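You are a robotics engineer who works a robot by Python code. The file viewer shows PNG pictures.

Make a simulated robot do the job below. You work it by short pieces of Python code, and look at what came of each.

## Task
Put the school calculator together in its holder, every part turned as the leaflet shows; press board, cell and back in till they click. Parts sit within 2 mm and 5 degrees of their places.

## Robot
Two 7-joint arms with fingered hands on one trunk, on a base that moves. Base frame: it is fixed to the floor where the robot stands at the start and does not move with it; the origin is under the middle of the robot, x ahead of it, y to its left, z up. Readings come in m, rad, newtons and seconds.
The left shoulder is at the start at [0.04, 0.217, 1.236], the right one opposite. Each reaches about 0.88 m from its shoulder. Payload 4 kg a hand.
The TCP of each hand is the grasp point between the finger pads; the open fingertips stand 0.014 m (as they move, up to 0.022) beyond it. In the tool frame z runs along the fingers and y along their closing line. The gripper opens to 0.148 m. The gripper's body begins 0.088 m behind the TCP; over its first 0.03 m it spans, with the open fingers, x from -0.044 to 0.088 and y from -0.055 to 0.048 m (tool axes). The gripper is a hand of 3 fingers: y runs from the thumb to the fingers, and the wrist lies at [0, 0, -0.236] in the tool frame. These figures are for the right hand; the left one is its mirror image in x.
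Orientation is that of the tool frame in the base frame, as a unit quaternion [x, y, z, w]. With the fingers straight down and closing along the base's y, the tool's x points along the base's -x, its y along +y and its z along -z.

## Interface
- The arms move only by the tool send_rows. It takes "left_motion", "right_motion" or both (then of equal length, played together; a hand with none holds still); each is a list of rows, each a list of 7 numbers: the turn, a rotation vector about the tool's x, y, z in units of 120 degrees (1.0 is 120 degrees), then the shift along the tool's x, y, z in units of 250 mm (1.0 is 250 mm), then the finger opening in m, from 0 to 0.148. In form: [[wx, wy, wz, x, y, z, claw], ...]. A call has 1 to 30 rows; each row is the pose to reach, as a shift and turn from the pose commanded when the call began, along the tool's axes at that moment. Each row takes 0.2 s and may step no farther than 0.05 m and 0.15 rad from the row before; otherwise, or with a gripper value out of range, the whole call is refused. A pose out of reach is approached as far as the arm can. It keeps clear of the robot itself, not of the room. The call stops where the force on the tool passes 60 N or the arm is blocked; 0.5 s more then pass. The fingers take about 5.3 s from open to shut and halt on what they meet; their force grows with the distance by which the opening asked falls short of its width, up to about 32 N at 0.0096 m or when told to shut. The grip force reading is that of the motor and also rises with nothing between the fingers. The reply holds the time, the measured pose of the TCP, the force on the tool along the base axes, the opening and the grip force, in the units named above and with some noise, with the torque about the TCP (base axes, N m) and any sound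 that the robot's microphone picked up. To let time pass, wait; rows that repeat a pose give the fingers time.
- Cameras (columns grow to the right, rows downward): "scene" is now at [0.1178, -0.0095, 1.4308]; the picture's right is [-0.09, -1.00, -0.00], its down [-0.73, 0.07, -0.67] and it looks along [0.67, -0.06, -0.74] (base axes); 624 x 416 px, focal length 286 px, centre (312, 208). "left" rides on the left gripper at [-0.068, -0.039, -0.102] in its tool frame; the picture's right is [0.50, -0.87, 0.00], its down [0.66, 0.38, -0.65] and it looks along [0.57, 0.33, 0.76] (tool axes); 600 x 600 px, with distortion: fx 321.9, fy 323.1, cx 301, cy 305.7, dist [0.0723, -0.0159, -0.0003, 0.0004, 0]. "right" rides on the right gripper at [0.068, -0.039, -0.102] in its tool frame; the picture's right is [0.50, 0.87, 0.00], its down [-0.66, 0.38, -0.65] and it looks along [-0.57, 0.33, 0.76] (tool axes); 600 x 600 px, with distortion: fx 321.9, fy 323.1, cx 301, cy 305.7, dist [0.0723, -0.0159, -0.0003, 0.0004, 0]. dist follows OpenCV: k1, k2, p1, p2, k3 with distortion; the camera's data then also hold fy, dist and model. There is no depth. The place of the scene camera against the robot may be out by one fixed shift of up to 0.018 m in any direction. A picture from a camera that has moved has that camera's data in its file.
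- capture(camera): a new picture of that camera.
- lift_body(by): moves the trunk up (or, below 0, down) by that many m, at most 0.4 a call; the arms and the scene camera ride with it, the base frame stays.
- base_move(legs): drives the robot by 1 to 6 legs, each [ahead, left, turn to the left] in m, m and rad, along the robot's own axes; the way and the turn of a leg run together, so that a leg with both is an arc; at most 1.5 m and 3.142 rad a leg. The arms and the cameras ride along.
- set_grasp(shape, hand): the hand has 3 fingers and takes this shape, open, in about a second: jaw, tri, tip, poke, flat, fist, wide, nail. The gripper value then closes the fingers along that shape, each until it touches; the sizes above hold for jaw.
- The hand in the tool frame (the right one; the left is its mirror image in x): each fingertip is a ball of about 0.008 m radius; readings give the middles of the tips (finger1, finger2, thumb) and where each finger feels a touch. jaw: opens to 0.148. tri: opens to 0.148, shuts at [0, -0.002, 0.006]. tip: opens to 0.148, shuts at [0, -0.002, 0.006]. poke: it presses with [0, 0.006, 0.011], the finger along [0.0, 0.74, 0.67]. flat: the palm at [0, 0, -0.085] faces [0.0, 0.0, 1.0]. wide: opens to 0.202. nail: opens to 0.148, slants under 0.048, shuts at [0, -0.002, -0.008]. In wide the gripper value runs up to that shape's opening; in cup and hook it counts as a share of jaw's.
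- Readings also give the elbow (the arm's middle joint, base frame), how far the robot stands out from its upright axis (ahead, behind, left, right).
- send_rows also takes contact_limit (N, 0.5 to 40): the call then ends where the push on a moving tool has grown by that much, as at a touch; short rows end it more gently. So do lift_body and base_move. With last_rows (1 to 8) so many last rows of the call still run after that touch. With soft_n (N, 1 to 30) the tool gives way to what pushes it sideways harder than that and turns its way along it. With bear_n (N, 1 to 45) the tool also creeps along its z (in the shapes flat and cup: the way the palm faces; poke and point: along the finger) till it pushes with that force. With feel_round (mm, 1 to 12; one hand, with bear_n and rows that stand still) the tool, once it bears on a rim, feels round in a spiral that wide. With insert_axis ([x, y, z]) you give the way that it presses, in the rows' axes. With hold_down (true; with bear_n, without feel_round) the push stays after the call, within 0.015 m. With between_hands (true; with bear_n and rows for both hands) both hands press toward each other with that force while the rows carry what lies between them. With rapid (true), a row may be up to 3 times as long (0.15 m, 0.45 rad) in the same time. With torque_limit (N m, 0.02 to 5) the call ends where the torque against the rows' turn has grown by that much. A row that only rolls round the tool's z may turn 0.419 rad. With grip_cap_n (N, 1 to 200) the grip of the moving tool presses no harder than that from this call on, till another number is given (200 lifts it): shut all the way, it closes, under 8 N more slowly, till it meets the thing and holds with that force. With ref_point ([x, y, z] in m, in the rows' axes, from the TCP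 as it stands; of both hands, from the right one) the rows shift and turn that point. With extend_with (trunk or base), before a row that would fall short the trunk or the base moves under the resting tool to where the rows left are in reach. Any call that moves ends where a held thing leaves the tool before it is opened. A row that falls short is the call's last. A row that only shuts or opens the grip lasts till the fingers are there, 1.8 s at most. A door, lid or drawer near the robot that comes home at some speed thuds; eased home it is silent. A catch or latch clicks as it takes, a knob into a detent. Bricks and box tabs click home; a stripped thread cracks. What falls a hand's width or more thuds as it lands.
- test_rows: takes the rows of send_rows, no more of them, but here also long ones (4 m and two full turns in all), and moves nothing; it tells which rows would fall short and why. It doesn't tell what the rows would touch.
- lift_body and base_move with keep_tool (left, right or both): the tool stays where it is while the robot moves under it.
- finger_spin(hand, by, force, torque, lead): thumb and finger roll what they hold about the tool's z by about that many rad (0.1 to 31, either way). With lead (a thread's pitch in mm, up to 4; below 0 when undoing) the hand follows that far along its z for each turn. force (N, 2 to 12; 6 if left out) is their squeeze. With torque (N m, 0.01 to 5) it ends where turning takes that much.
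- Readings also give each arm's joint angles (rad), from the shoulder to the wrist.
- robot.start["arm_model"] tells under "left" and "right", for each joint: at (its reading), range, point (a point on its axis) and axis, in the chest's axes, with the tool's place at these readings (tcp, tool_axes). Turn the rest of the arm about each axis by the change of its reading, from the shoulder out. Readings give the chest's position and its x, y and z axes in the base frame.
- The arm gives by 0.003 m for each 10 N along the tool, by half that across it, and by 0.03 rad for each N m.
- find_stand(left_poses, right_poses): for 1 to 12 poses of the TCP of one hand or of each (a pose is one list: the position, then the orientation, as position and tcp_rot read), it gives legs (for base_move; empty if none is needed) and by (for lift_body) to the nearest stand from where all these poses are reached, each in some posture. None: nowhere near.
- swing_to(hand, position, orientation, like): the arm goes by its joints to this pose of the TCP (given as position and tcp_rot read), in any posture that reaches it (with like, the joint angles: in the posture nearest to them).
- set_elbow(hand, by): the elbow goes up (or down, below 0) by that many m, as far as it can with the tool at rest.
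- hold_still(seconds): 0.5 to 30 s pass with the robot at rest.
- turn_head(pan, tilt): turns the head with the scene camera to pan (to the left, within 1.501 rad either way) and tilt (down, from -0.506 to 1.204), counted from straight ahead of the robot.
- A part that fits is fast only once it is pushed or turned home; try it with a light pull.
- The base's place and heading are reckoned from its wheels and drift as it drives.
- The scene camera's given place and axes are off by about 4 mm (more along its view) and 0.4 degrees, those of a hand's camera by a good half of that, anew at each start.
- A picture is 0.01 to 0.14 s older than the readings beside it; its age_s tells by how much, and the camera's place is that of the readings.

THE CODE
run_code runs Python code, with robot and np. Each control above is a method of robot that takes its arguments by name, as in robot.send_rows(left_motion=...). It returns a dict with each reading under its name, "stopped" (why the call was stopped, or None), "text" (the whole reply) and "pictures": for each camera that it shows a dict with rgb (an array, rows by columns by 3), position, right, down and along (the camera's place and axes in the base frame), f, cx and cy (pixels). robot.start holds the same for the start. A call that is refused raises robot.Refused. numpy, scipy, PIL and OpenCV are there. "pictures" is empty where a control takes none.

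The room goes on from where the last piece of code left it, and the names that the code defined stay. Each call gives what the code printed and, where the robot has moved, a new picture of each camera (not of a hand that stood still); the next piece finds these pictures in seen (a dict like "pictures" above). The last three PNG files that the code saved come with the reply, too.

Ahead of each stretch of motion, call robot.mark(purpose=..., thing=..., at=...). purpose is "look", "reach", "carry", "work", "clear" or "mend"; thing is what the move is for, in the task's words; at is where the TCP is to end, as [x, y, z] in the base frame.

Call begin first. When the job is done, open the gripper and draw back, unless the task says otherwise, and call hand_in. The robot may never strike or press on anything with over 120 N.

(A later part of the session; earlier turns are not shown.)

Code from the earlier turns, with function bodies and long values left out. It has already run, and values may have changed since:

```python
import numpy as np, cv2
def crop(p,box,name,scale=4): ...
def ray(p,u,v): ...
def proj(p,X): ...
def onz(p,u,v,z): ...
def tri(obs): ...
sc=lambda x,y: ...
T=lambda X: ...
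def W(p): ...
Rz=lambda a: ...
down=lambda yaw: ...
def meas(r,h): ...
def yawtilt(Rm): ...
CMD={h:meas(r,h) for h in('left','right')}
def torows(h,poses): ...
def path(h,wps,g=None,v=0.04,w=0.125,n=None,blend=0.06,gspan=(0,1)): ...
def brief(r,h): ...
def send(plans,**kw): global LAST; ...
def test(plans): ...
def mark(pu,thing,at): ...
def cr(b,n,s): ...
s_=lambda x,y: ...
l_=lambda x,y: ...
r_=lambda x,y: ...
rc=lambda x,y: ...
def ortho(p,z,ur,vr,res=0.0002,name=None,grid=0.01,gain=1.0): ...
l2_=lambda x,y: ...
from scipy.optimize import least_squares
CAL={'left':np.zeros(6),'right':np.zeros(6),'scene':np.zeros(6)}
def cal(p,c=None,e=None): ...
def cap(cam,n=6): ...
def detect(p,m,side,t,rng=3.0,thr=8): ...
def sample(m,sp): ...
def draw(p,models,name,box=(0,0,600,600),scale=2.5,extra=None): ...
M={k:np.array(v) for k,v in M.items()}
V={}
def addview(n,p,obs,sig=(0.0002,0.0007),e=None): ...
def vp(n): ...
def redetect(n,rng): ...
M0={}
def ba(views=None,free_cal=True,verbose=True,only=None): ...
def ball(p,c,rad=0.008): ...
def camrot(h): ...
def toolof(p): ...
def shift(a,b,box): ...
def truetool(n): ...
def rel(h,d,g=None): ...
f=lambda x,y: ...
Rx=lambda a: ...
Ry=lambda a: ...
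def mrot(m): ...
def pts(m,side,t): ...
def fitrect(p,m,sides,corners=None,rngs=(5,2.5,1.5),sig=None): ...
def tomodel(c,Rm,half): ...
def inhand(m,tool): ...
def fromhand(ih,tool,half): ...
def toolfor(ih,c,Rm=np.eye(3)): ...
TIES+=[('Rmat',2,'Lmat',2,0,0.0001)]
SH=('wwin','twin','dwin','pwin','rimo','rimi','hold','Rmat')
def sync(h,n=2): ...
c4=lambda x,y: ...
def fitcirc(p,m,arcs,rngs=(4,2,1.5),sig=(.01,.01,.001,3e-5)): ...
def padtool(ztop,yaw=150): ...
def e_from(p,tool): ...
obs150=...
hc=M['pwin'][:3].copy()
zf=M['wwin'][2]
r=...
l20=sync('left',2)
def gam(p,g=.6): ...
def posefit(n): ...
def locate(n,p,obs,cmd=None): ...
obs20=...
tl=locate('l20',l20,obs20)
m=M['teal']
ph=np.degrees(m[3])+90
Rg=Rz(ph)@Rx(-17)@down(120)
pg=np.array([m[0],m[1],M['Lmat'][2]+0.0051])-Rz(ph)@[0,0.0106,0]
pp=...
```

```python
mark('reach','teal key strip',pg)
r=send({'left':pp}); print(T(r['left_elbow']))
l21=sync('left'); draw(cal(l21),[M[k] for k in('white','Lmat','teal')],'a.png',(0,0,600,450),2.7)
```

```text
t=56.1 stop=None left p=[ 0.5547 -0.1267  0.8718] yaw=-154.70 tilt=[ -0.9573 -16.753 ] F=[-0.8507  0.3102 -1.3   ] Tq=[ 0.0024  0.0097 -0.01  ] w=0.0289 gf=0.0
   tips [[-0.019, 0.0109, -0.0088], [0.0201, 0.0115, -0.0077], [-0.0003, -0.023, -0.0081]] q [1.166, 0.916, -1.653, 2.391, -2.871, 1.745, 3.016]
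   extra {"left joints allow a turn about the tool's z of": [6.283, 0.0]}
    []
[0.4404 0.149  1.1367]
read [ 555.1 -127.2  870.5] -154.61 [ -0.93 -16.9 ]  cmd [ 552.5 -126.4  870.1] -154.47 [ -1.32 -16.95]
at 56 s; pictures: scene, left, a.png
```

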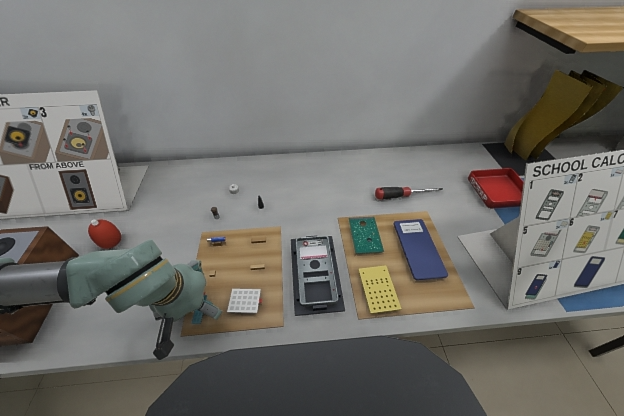

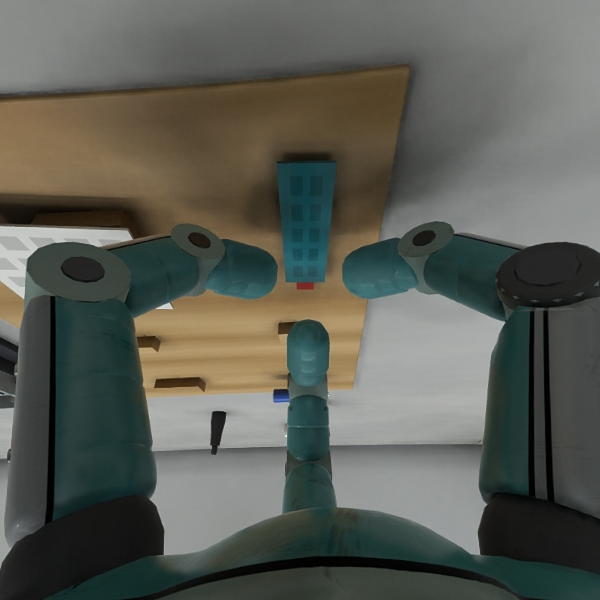

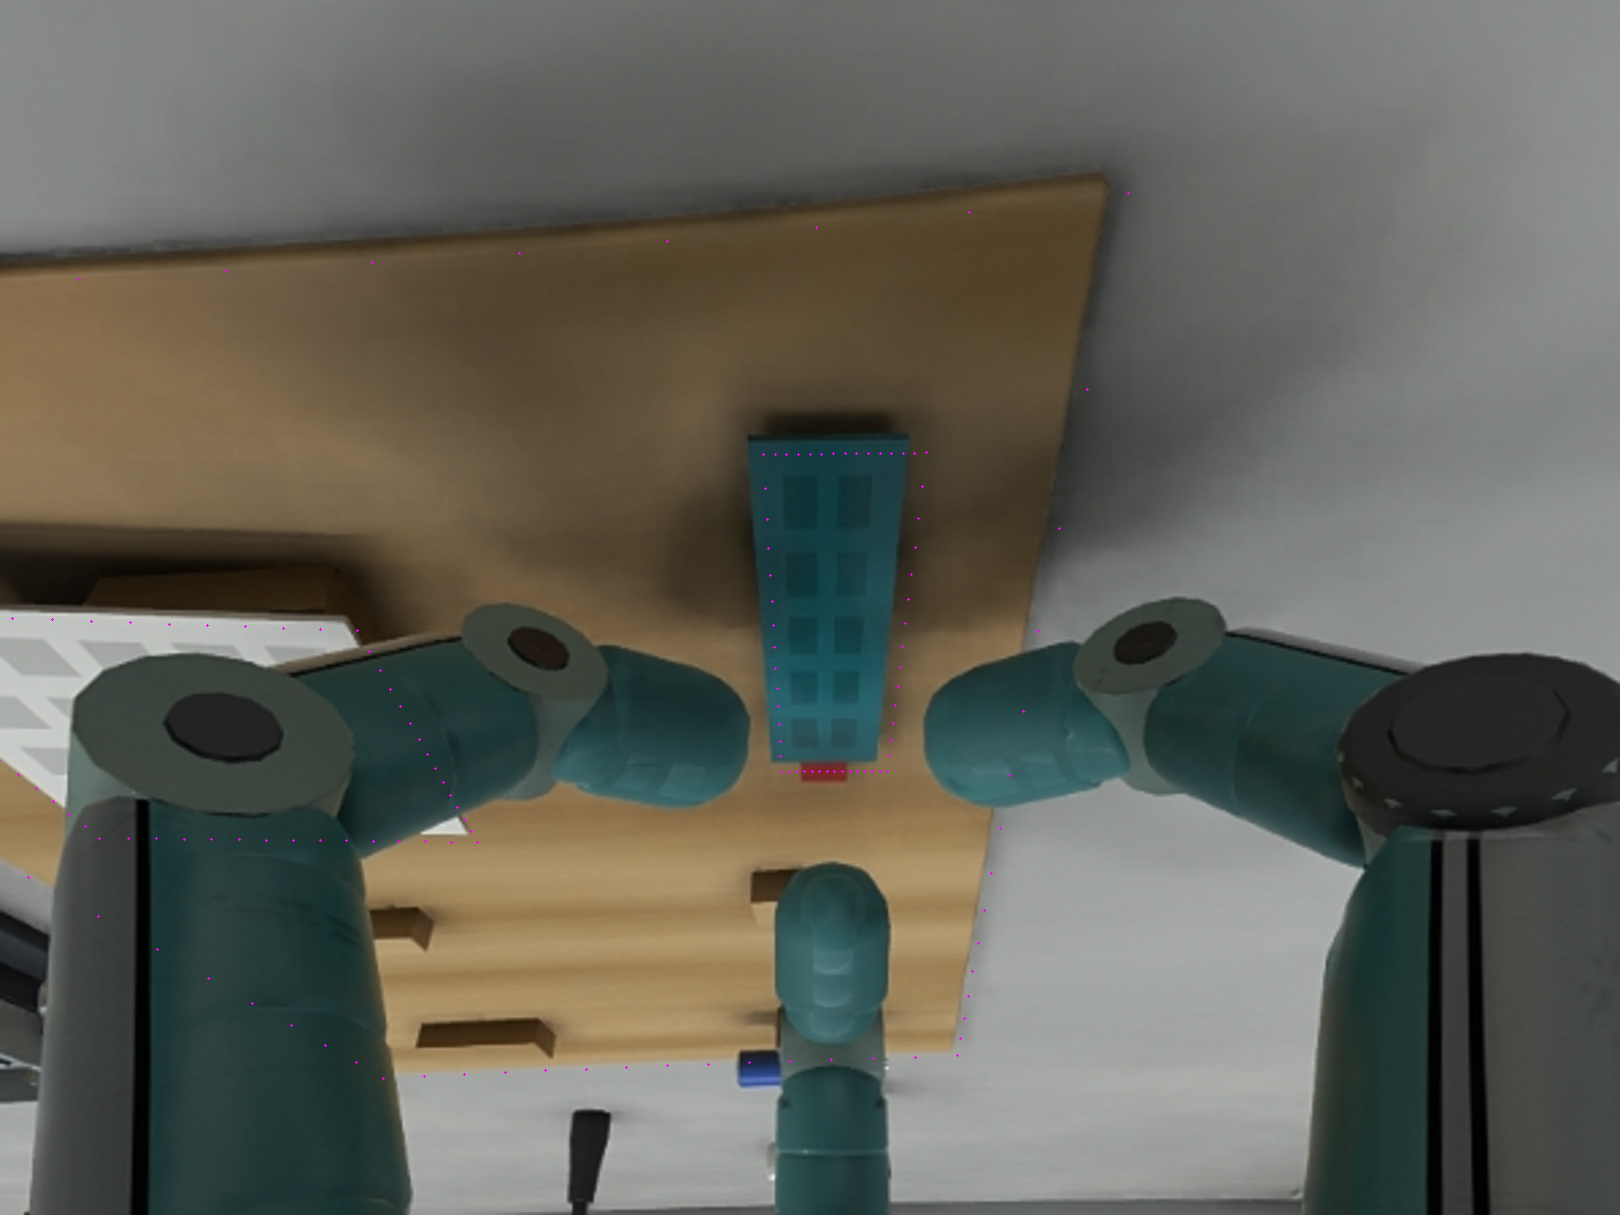

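```python
obs21={'Lmat':[('l',-.95,-.6),('l',.1,.95),('f',-.9,.1)],'teal':['l','r',('f',.6,.9),('f',-.9,-.6)],'white':[('n',-.2,.9),('l',-.95,-.75)]}
addview('l21',l21,obs21,sig=(0.002,0.002),e=np.array([0.0018,0.0015,0,0,0,0]))
for rng in(6,3,1.5): redetect('l21',rng); k=posefit('l21')
print(k); V['l21']['sig']=(0.0012,0.002); ba(verbose=False); print(CAL['left']*1000,V['l21']['e']*1000,M['Lmat'],M['teal'],M['twin'])
tl=truetool('l21'); CMD['left']=tl
m=M['teal']; pg=np.array([m[0],m[1],M['Lmat'][2]+0.0051])-Rz(ph)@[0,0.0106,0]
pp=path('left',[(pg,Rg)],n=3); test({'left':pp})
```

```text
98
[-2.7971  0.1517  1.2653 -0.9286  0.9875  1.8929] [ 1.113   1.0196 -0.4407 -0.8986 -1.4737  0.5352] [ 0.6194 -0.1964  0.8527 -0.0006  0.1269  0.0994] [ 0.5419 -0.1261  0.8572 -0.0775  0.03    0.0091] [ 0.5949 -0.3714  0.8637 -0.0005  0.0069  0.0279]
true tool [ 555.4 -126.3  871.7] -154.69 [ -0.97 -16.95]
left hand would fall short: row 2, 3 (row 2: joint 5, 7 at its end (1 is at the shoulder); short by 0.008 m and 0.017 rad; another posture of the arm reaches the last pose; with extend_with the robot looks for a place from which the rows are in reach)
left fingertips at the last pose, as now bent (base frame): [[0.556, -0.014, 0.862], [0.584, 0.011, 0.872], [0.549, 0.025, 0.861]]
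at 56 s; pictures: scene
```

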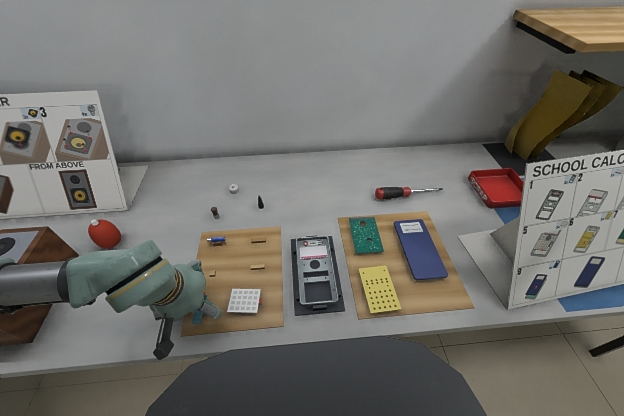

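```python
r=robot.lift_body(by=-0.05,keep_tool='left'); LAST=r; brief(r,'left'); print(T(r['left_elbow']),r['chest position'])
CMD['right']=meas(r,'right')
l22=sync('left'); tl=locate('l22',l22,obs21); CMD['left']=tl
pp=path('left',[(pg,Rg)],n=3); test({'left':pp})
```

```text
t=57.5 stop=None left p=[ 0.5535 -0.1269  0.8719] yaw=-154.70 tilt=[ -0.9456 -16.8659] F=[-0.2417 -0.147  -0.2   ] Tq=[ 0.0073 -0.0121 -0.01  ] w=0.0289 gf=0.1
   tips [[-0.019, 0.0109, -0.0088], [0.0201, 0.0115, -0.0077], [-0.0003, -0.023, -0.0081]] q [1.276, 0.929, -1.592, 2.466, -2.763, 1.848, 2.985]
   extra {}
    []
[0.4465 0.1553 1.1136] [0.2508, -0.2852, 1.1843]
read [ 553.  -127.8  872. ] -154.72 [ -0.95 -16.91]  cmd [ 555.4 -126.3  871.7] -154.69 [ -0.97 -16.95]
l22 inliers 103 / 126 [ 1.   0.2  1.4 -1.6 -0.3  0.2]
true tool [ 554.6 -127.   871.6] -154.75 [ -0.96 -17.  ]
every row is in reach
left fingertips at the last pose, as now bent (base frame): [[0.557, -0.013, 0.862], [0.586, 0.011, 0.872], [0.55, 0.025, 0.862]]
at 57 s; pictures: scene, right
```

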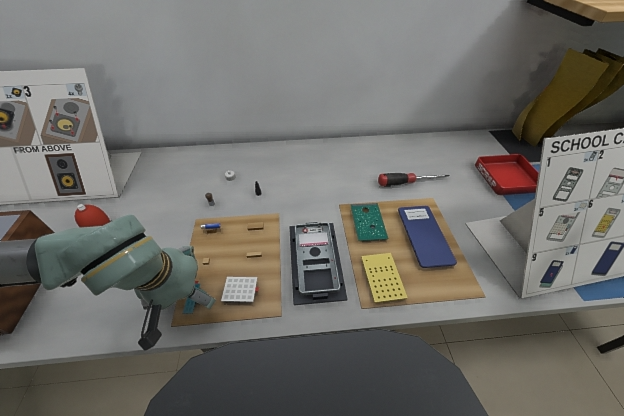

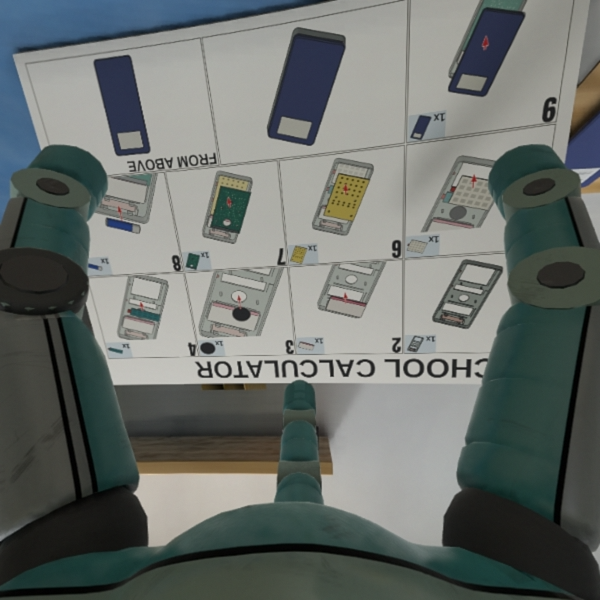

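```python
r=send({'left':pp})
l23=sync('left'); tl=locate('l23',l23,obs21); print(pg)
draw(vp('l23'),[M[k] for k in('white','Lmat','teal')],'a.png',(0,50,600,450),2.7)
```

```text
t=59.1 stop=None left p=[ 0.5524 -0.1277  0.8581] yaw=-154.59 tilt=[ -1.3987 -16.7942] F=[ 0.0972 -0.0237  0.1   ] Tq=[-0.0244  0.0265  0.01  ] w=0.0289 gf=0.1
   tips [[-0.019, 0.0109, -0.0088], [0.0201, 0.0115, -0.0077], [-0.0003, -0.023, -0.0081]] q [1.232, 0.932, -1.6, 2.452, -2.798, 1.817, 2.993]
   extra {"left joints allow a turn about the tool's z of": [6.283, -0.175]}
    []
read [ 552.1 -127.   856.6] -154.6 [ -1.29 -16.85]  cmd [ 552.5 -126.9  857.8] -154.47 [ -1.32 -16.95]
l23 inliers 90 / 126 [ 0.2  0.3  0.6 -1.5 -1.3 -1.2]
true tool [ 552.9 -127.   856.7] -154.61 [ -1.4  -16.93]
[ 0.5525 -0.1269  0.8578]
at 59 s; pictures: scene, left, a.png
```

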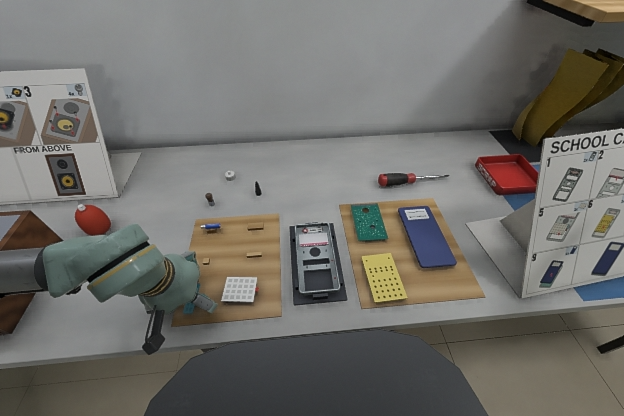

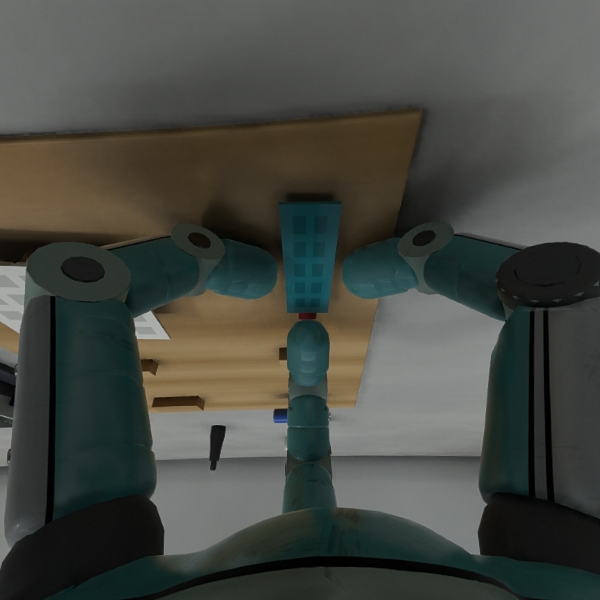

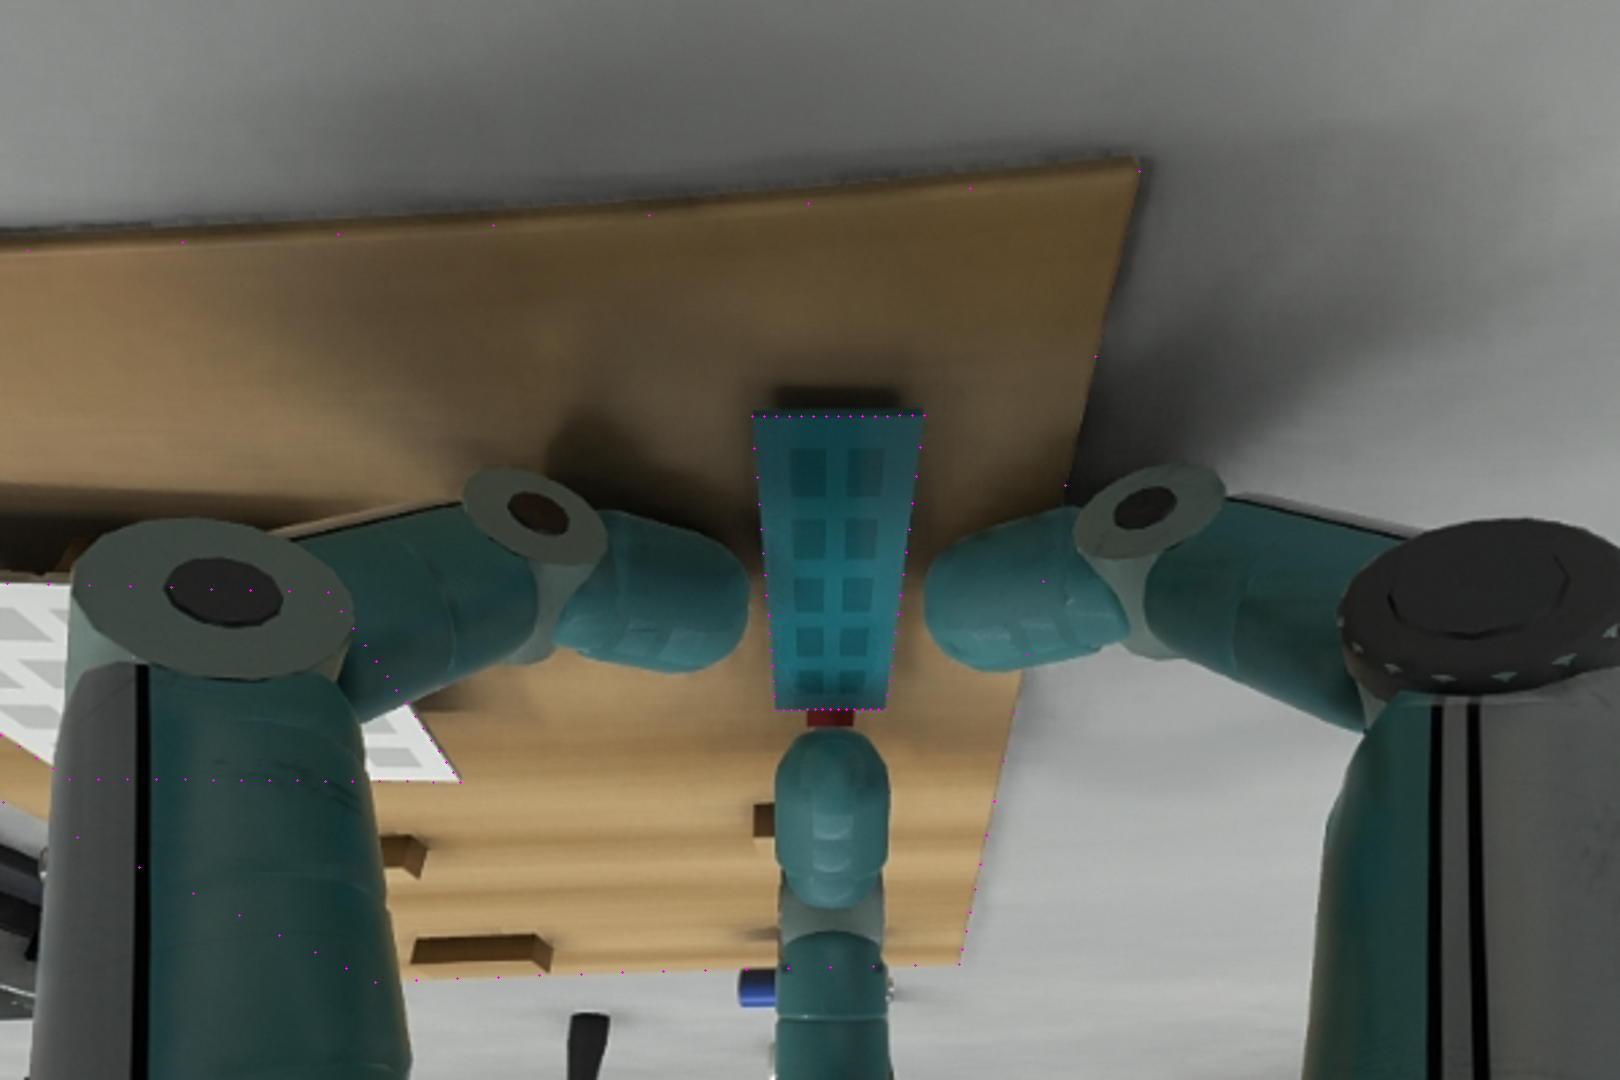

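```python
CMD['left']=tl
r=send({'left':[rel('left',[-0.0002,0,0.0005],0.0)]*2},grip_cap_n=4.5)
if r.get('left_touch') and r['left_touch'][0] and r['left_touch'][2]:
    mark('carry','teal key strip',[0.595,-0.381,0.869])
    r=send({'left':[rel('left',[0,0,z]) for z in (0.002,0.005)]})
l24=sync('left'); tl=locate('l24',l24,{'Lmat':[('l',-.95,-.6),('l',.1,.95),('f',-.9,.1)],'white':[('n',0,.4),('l',.5,.95),('f',.6,.95)]})
crop(gam(l24,.75),(180,150,440,400),'a.png',5)
```

```text
t=62.2 stop=None left p=[ 0.5508 -0.127   0.8599] yaw=-154.59 tilt=[ -1.3987 -16.7942] F=[0.142  0.5829 3.    ] Tq=[0.0121 0.0073 0.01  ] w=0.0056 gf=4.6
   tips [[-0.0094, 0.0081, -0.0058], [0.0017, -0.0013, -0.0106], [-0.0006, -0.0192, -0.007]] q [1.236, 0.934, -1.597, 2.454, -2.791, 1.817, 2.99]
   extra {'left_touch': [[-0.0071, 0.0024, -0.0015], None, [-0.0015, -0.0142, -0.0005]], "left joints allow a turn about the tool's z of": [6.283, -0.175]}
    []
t=63.2 stop=None left p=[ 0.5511 -0.1257  0.8626] yaw=-154.59 tilt=[ -1.3987 -16.7942] F=[-0.7299  0.3837  0.    ] Tq=[ 0.0097 -0.0024 -0.02  ] w=0.0055 gf=4.9
   tips [[-0.0094, 0.0081, -0.0058], [0.0006, -0.0011, -0.0105], [-0.0001, -0.0168, -0.0078]] q [1.244, 0.937, -1.592, 2.459, -2.782, 1.826, 2.986]
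   extra {'left_touch': [[-0.0055, 0.0041, -0.0013], None, [-0.0017, -0.0129, -0.0012]], "left joints allow a turn about the tool's z of": [6.283, -0.175]}
    []
read [ 551.9 -126.1  862.4] -154.61 [ -1.26 -16.85]  cmd [ 552.7 -127.   862.2] -154.61 [ -1.4  -16.93]
l24 inliers 52 / 84 [ 0.2  0.2  0.6 -0.6 -0.6 -0.2]
true tool [ 552.5 -126.   862.3] -154.63 [ -1.3  -16.88]
at 63 s; pictures: scene, left, a.png
```

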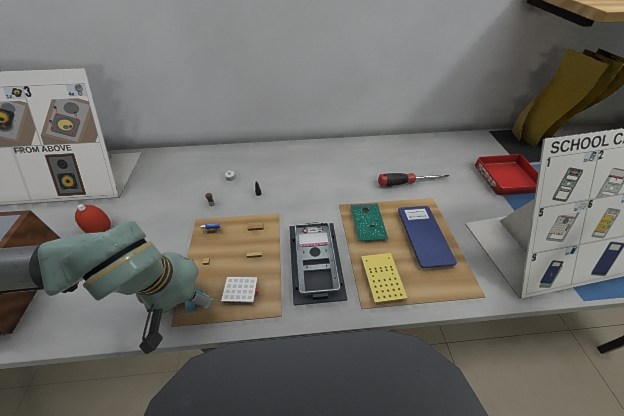

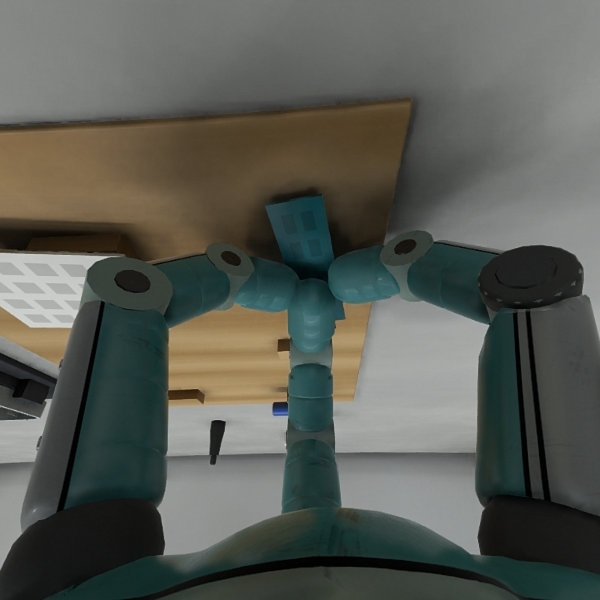

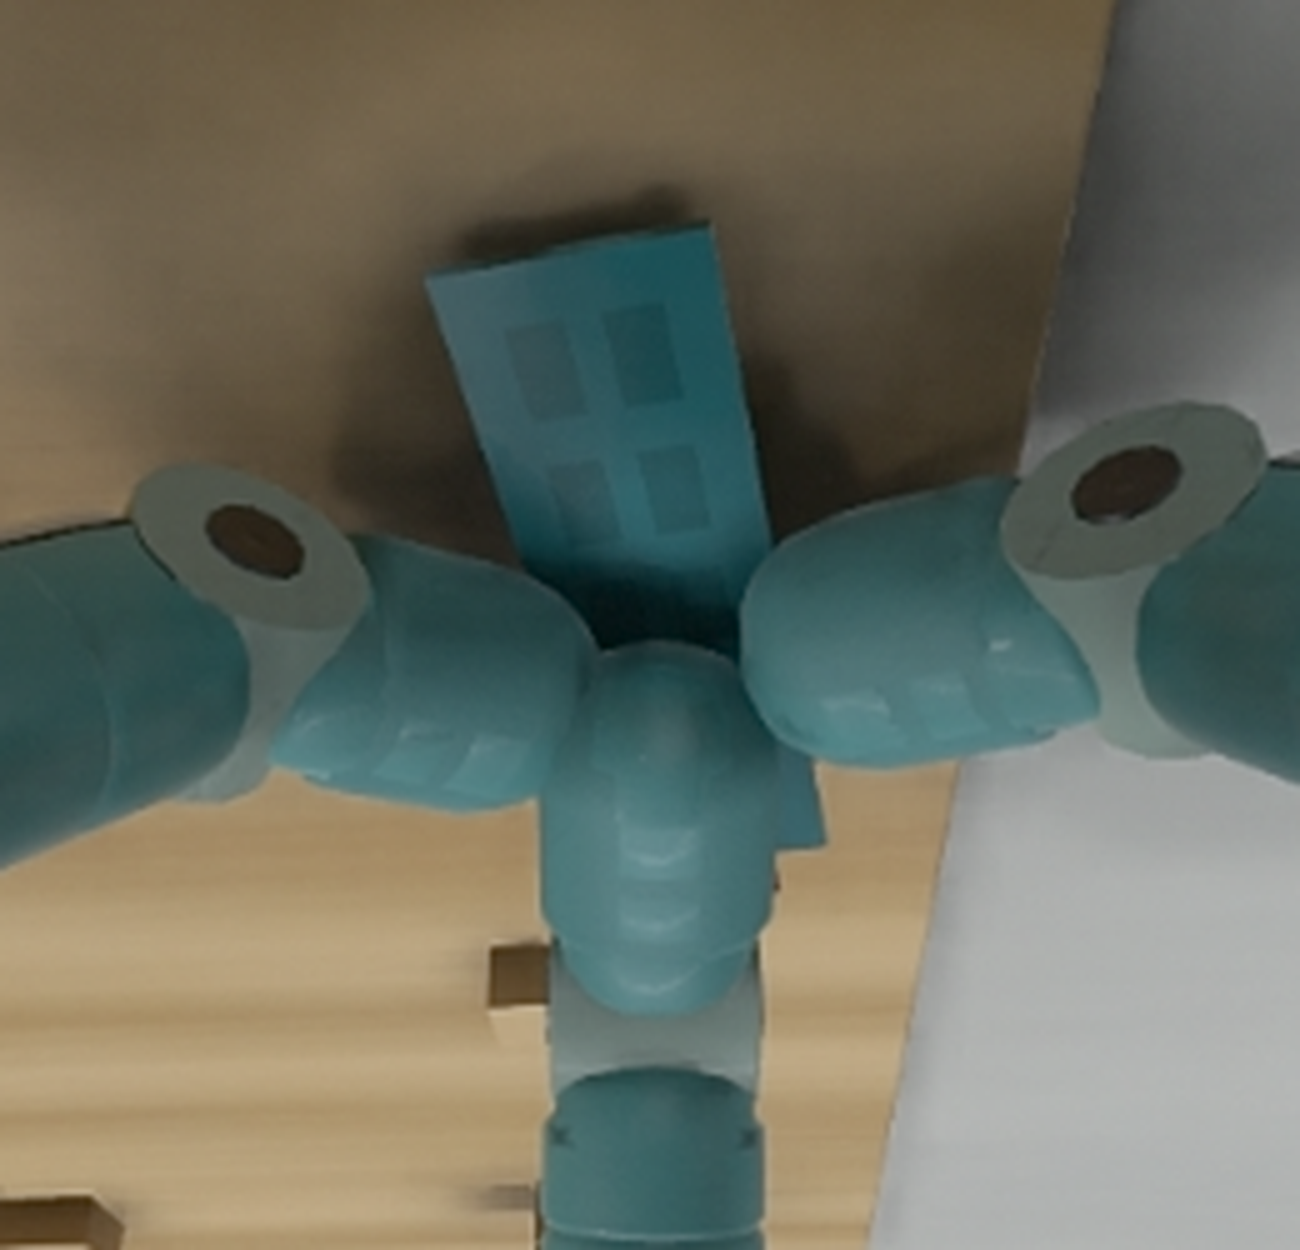

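```python
c5=lambda x,y:np.array([180+x/5-.5,150+y/5-.5])
tsides=[('l',-.95,-.25),('r',-.95,-.25),'n',('l',.7,.95),('f',.55,.9)]
m=fitrect(vp('l24'),M['teal'],tsides,dict(nl=c5(711,226),nr=c5(426,279),fl=c5(827,845)),rngs=(3,1.5),sig=[.02,.02,.004,.3,3e-5,3e-5,.1,.1])
IH=inhand(m,tl); print(IH[0])
draw(gam(vp('l24'),.75),[m],'a.png',(230,170,390,340),7)
```

```text
fit [ 544.5 -124.   861.5] yaw 8.10 tilt [ 1.7  -9.02] half [29.98  9.06] sd [0.49 0.05 0.42] [0.17 1.21 0.63] med 0.07 out 1 / 65
[-0.0063 -0.0052 -0.0016]
at 63 s; pictures: a.png
```

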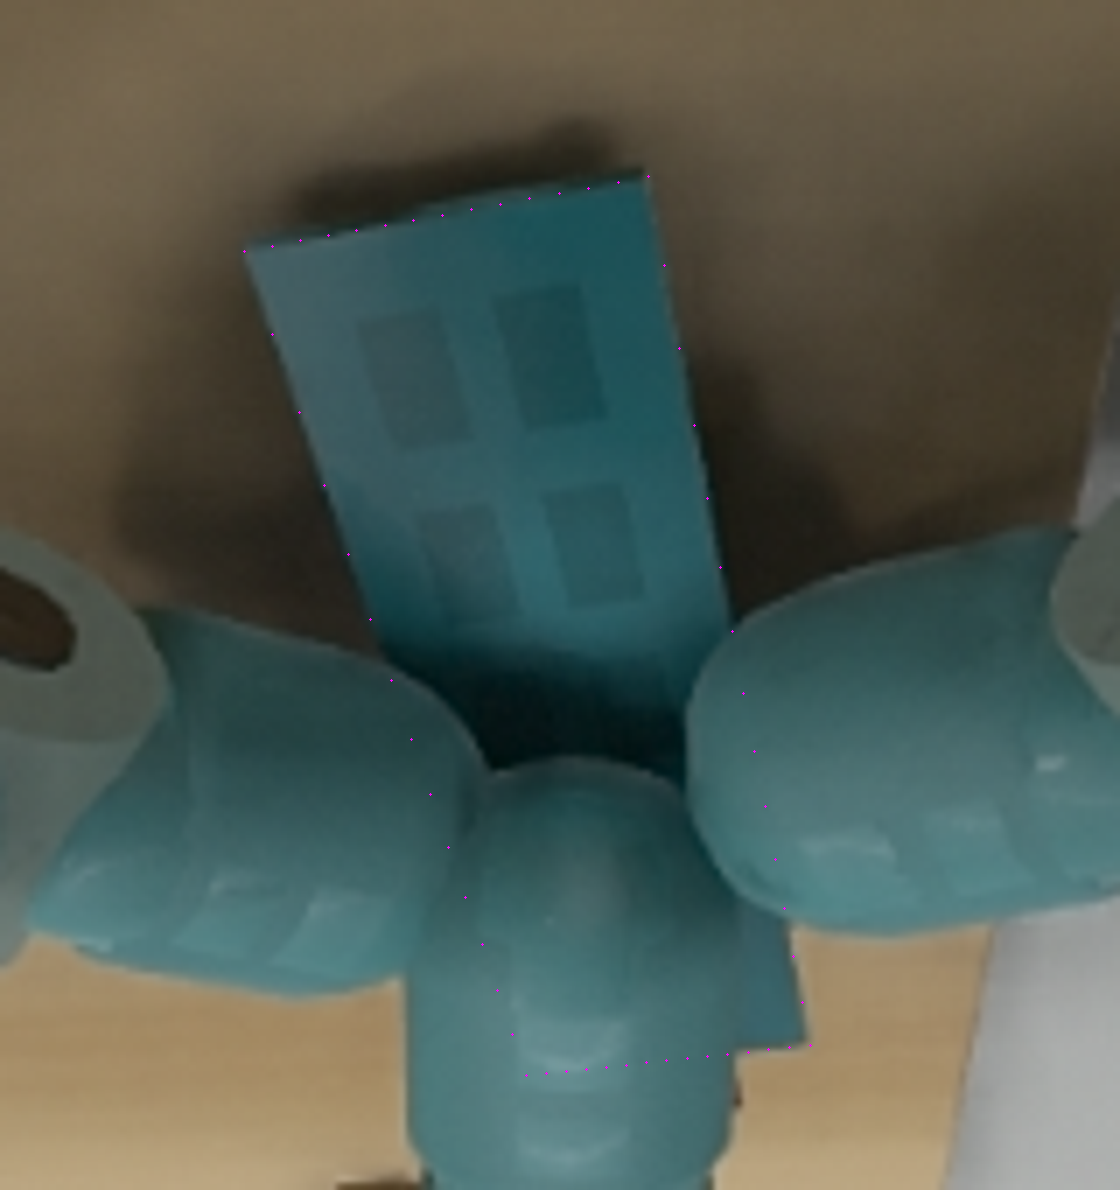

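```python
CMD['left']=tl
r=send({'left':[rel('left',[0,0,z]) for z in (0.003,0.008,0.011)]})
l25=sync('left'); tl=locate('l25',l25,{'Lmat':[('l',-.95,-.6),('l',.1,.95),('f',-.9,.1)],'white':[('n',0,.9),('l',-.95,-.75)]})
m=fitrect(vp('l25'),fromhand(IH,tl,M['teal'][4:6]),tsides,rngs=(8,5,3,1.5),sig=[.02,.02,.002,.3,3e-5,3e-5,.1,.1])
IH2=inhand(m,tl); print(IH2[0])
draw(gam(vp('l25'),.75),[m],'a.png',(230,170,390,340),7)
```

```text
t=64.2 stop=None left p=[ 0.552  -0.1266  0.8737] yaw=-154.59 tilt=[ -1.5012 -16.9184] F=[-0.6776 -0.2466  0.4   ] Tq=[-0.0268  0.0168 -0.02  ] w=0.0053 gf=5.0
   tips [[-0.0082, 0.0072, -0.0069], [0.0006, -0.0011, -0.0105], [-0.0008, -0.0161, -0.0083]] q [1.267, 0.939, -1.574, 2.471, -2.758, 1.845, 2.978]
   extra {'left_touch': [[-0.0061, 0.0027, -0.0017], None, [-0.0018, -0.0126, -0.001]], "left joints allow a turn about the tool's z of": [6.283, -0.175]}
    []
read [ 551.4 -126.3  874.8] -154.56 [ -1.44 -16.89]  cmd [ 552.5 -126.   873.3] -154.63 [ -1.3  -16.88]
l25 inliers 57 / 70 [ 0.5 -0.6  2.2 -1.1 -1.2  0.3]
true tool [ 553.  -126.   873.3] -154.63 [ -1.49 -16.96]
fit [ 545.4 -124.   871.8] yaw 7.60 tilt [  1.39 -15.34] half [29.98  9.06] sd [0.49 0.05 0.43] [0.27 1.79 0.87] med 0.09 out 0 / 70
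[-0.0061 -0.0051 -0.0009]
at 64 s; pictures: scene, left, a.png
```

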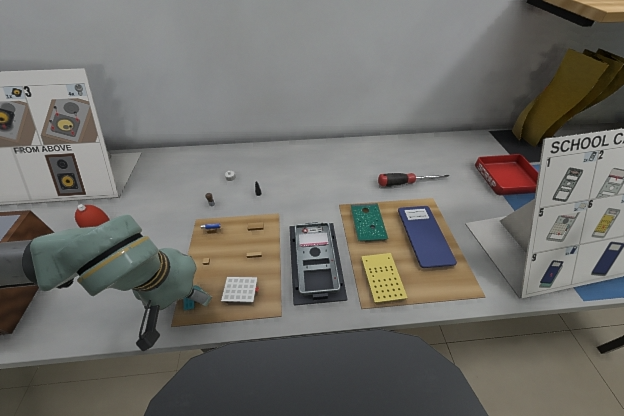

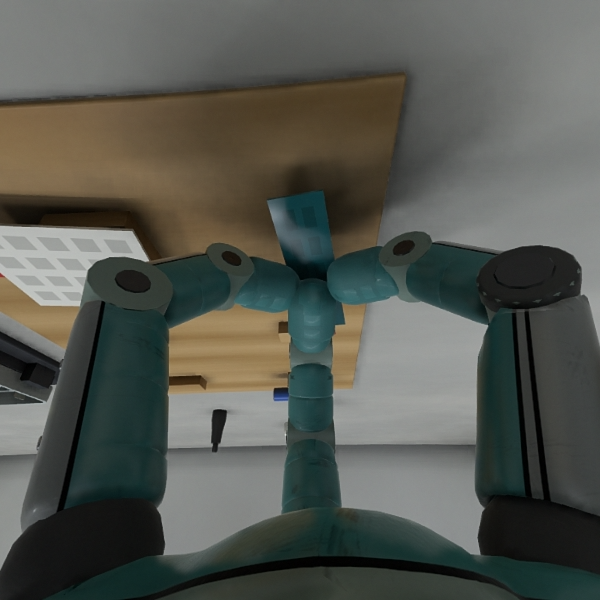

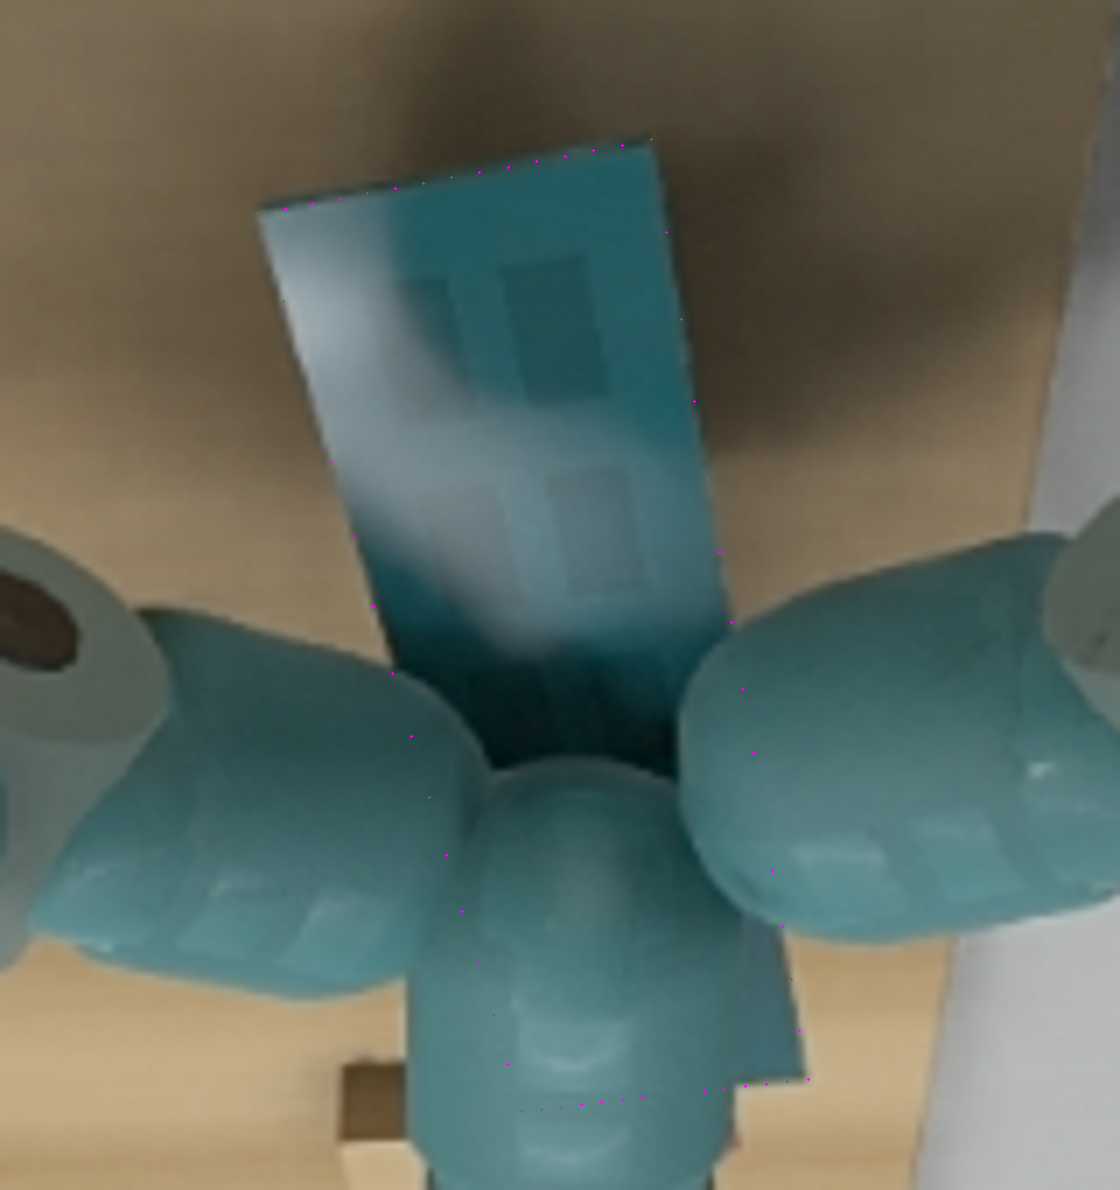

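```python
IH=IH2; CMD['left']=tl; zf=M['wwin'][2]
Rp=Rx(-9)@Rz(-90); tc=M['twin'][:3].copy()
w1=toolfor(IH,[0.548,-0.135,0.893],Rz(4)@Ry(-13)); w2=toolfor(IH,tc+[0,0,0.033],Rp); w3=toolfor(IH,tc+[0,0,0.017],Rp)
pp=path('left',[w1,w2,w3],v=0.026,w=0.115,blend=0.035); print(len(pp))
r=send({'left':pp})
l26=sync('left'); draw(gam(cal(l26),.75),[M[k] for k in SH+('dispS','padS')],'a.png',(0,0,600,450),2.7)
```

```text
18
t=68.2 stop=None left p=[ 0.5932 -0.3794  0.883 ] yaw=107.97 tilt=[-10.588    2.9347] F=[ 0.6727  1.0712 -0.2   ] Tq=[ 0.0171 -0.0145  0.02  ] w=0.0053 gf=4.3
   tips [[-0.0082, 0.0072, -0.0069], [0.0006, -0.0011, -0.0105], [-0.0008, -0.0161, -0.0083]] q [1.492, 0.251, -1.689, 1.817, -2.07, 1.508, 1.442]
   extra {'left_touch': [[-0.0073, 0.003, -0.0011], None, [-0.0011, -0.013, -0.0009]], "left joints allow a turn about the tool's z of": [4.538, -2.094]}
    []
read [ 591.8 -379.   882.9] 107.97 [-10.53   2.94]  cmd [ 591.9 -378.7  881.2] 107.93 [-10.23   3.04]
at 68 s; pictures: scene, left, a.png
```

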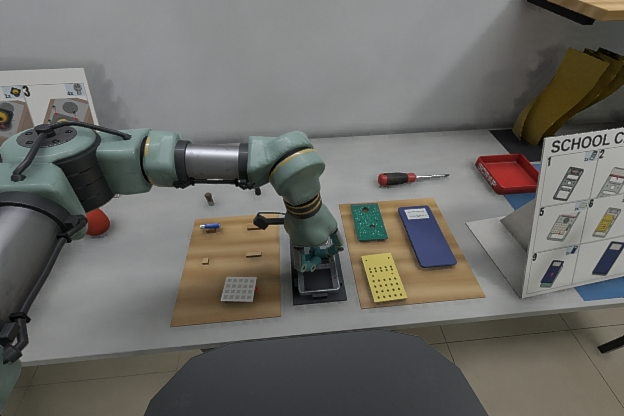

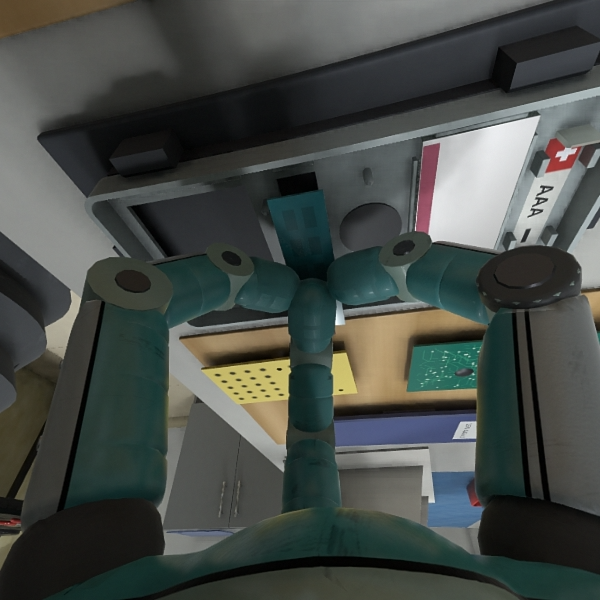

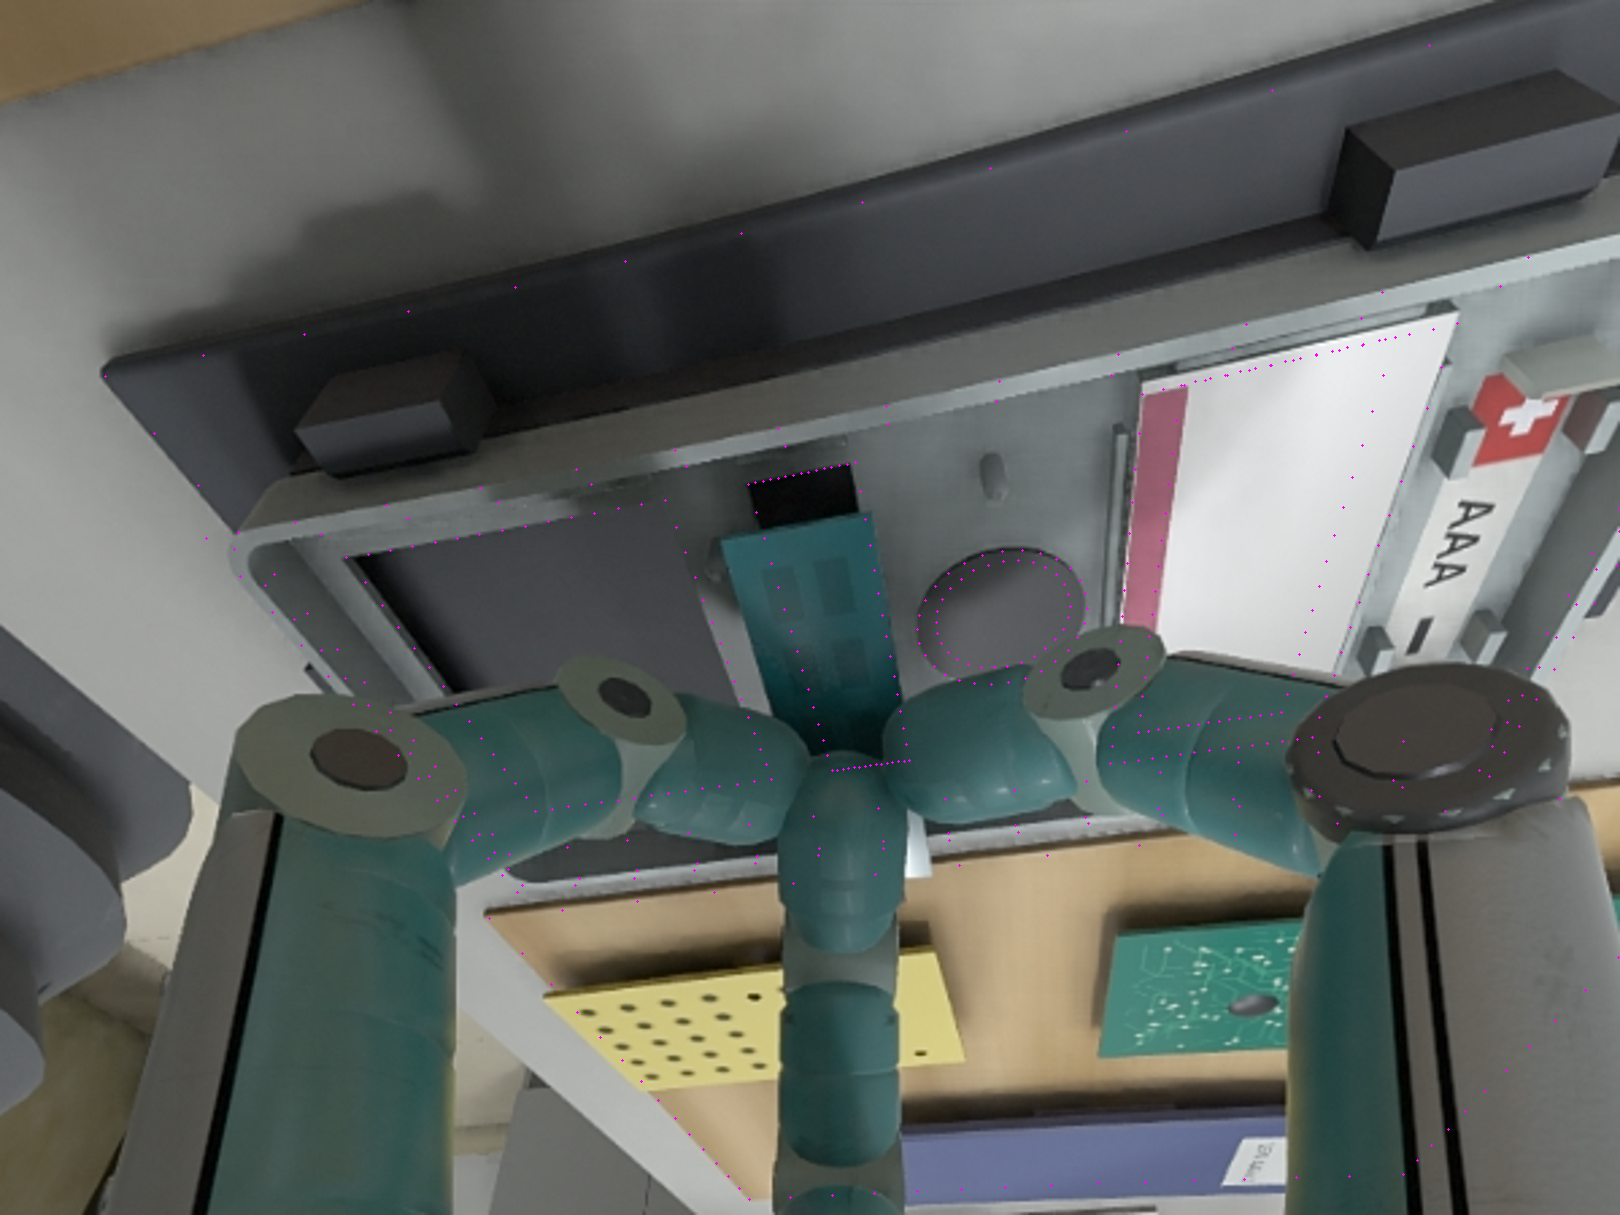

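```python
M['dispS']=np.array([0.6509,-0.3711,zf+0.003,0,*M['disp'][4:]]); M0['dispS']=M['dispS'].copy()
V['l14']['obs']['dispS']=[('f',.2,.9),('f',-.95,-.6),'l','r']; redetect('l14',1.5)
V['l20']['obs']['padS']=[('c',3,7)]; redetect('l20',1.5)
obs26={'wwin':[('l',-.9,.9),('f',0,.9),('n',.1,.9)],'twin':['l',('f',.75,.95),('n',.75,.95)],'dispS':['l',('f',-.6,.9)],'padS':[('c',2.2,3.9),('c',-.5,.6)],'hold':[('n',.35,.9)],'Rmat':[('n',.6,.95),('n',-.9,-.1)],'rimi':[('r',-.85,-.3),('n',.2,.7),('l',.55,.8)]}
tl=locate('l26',l26,obs26); ba(verbose=False); print(CAL['left']*1000)
for k in('twin','pwin','padS','dwin','dispS'): print(k,M[k]*1000)
tl=truetool('l26')
m=fitrect(vp('l26'),fromhand(IH,tl,M['teal'][4:6]),tsides,rngs=(3,1.5),sig=[.02,.02,.002,.3,3e-5,3e-5,.1,.1])
IH2=inhand(m,tl); print(IH2[0])
draw(gam(vp('l26'),.7),[m,M['twin']],'a.png',(220,150,400,340),6.5)
```

```text
l26 inliers 147 / 236 [ 0.1 -0.2  0.1 -0.7  2.7  1.8]
true tool [ 592.3 -379.2  882.8] 108.01 [-10.61   2.77]
[-2.8279  0.1602  1.6093 -1.1691  1.0979  1.5072]
twin [ 594.8525 -371.5523  863.7093   -0.225     6.917    27.8564]
pwin [ 618.8231 -371.559   863.7199    9.6091]
padS [ 618.7437 -371.4485  864.7255   12.0561]
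dwin [ 650.8433 -371.5404  863.7305   -0.2423   10.865    28.84  ]
dispS [ 650.8264 -371.721   866.3098   -1.4488   15.4901   31.4874]
true tool [ 592.4 -379.2  882.8] 107.97 [-10.58   2.83]
fit [ 595.2 -372.3  881.8] yaw -89.96 tilt [-10.06   0.92] half [30.01  9.04] sd [0.09 0.45 0.49] [0.23 0.69 2.  ] med 0.14 out 1 / 68
[-0.0058 -0.0049 -0.0004]
at 68 s; pictures: a.png
```

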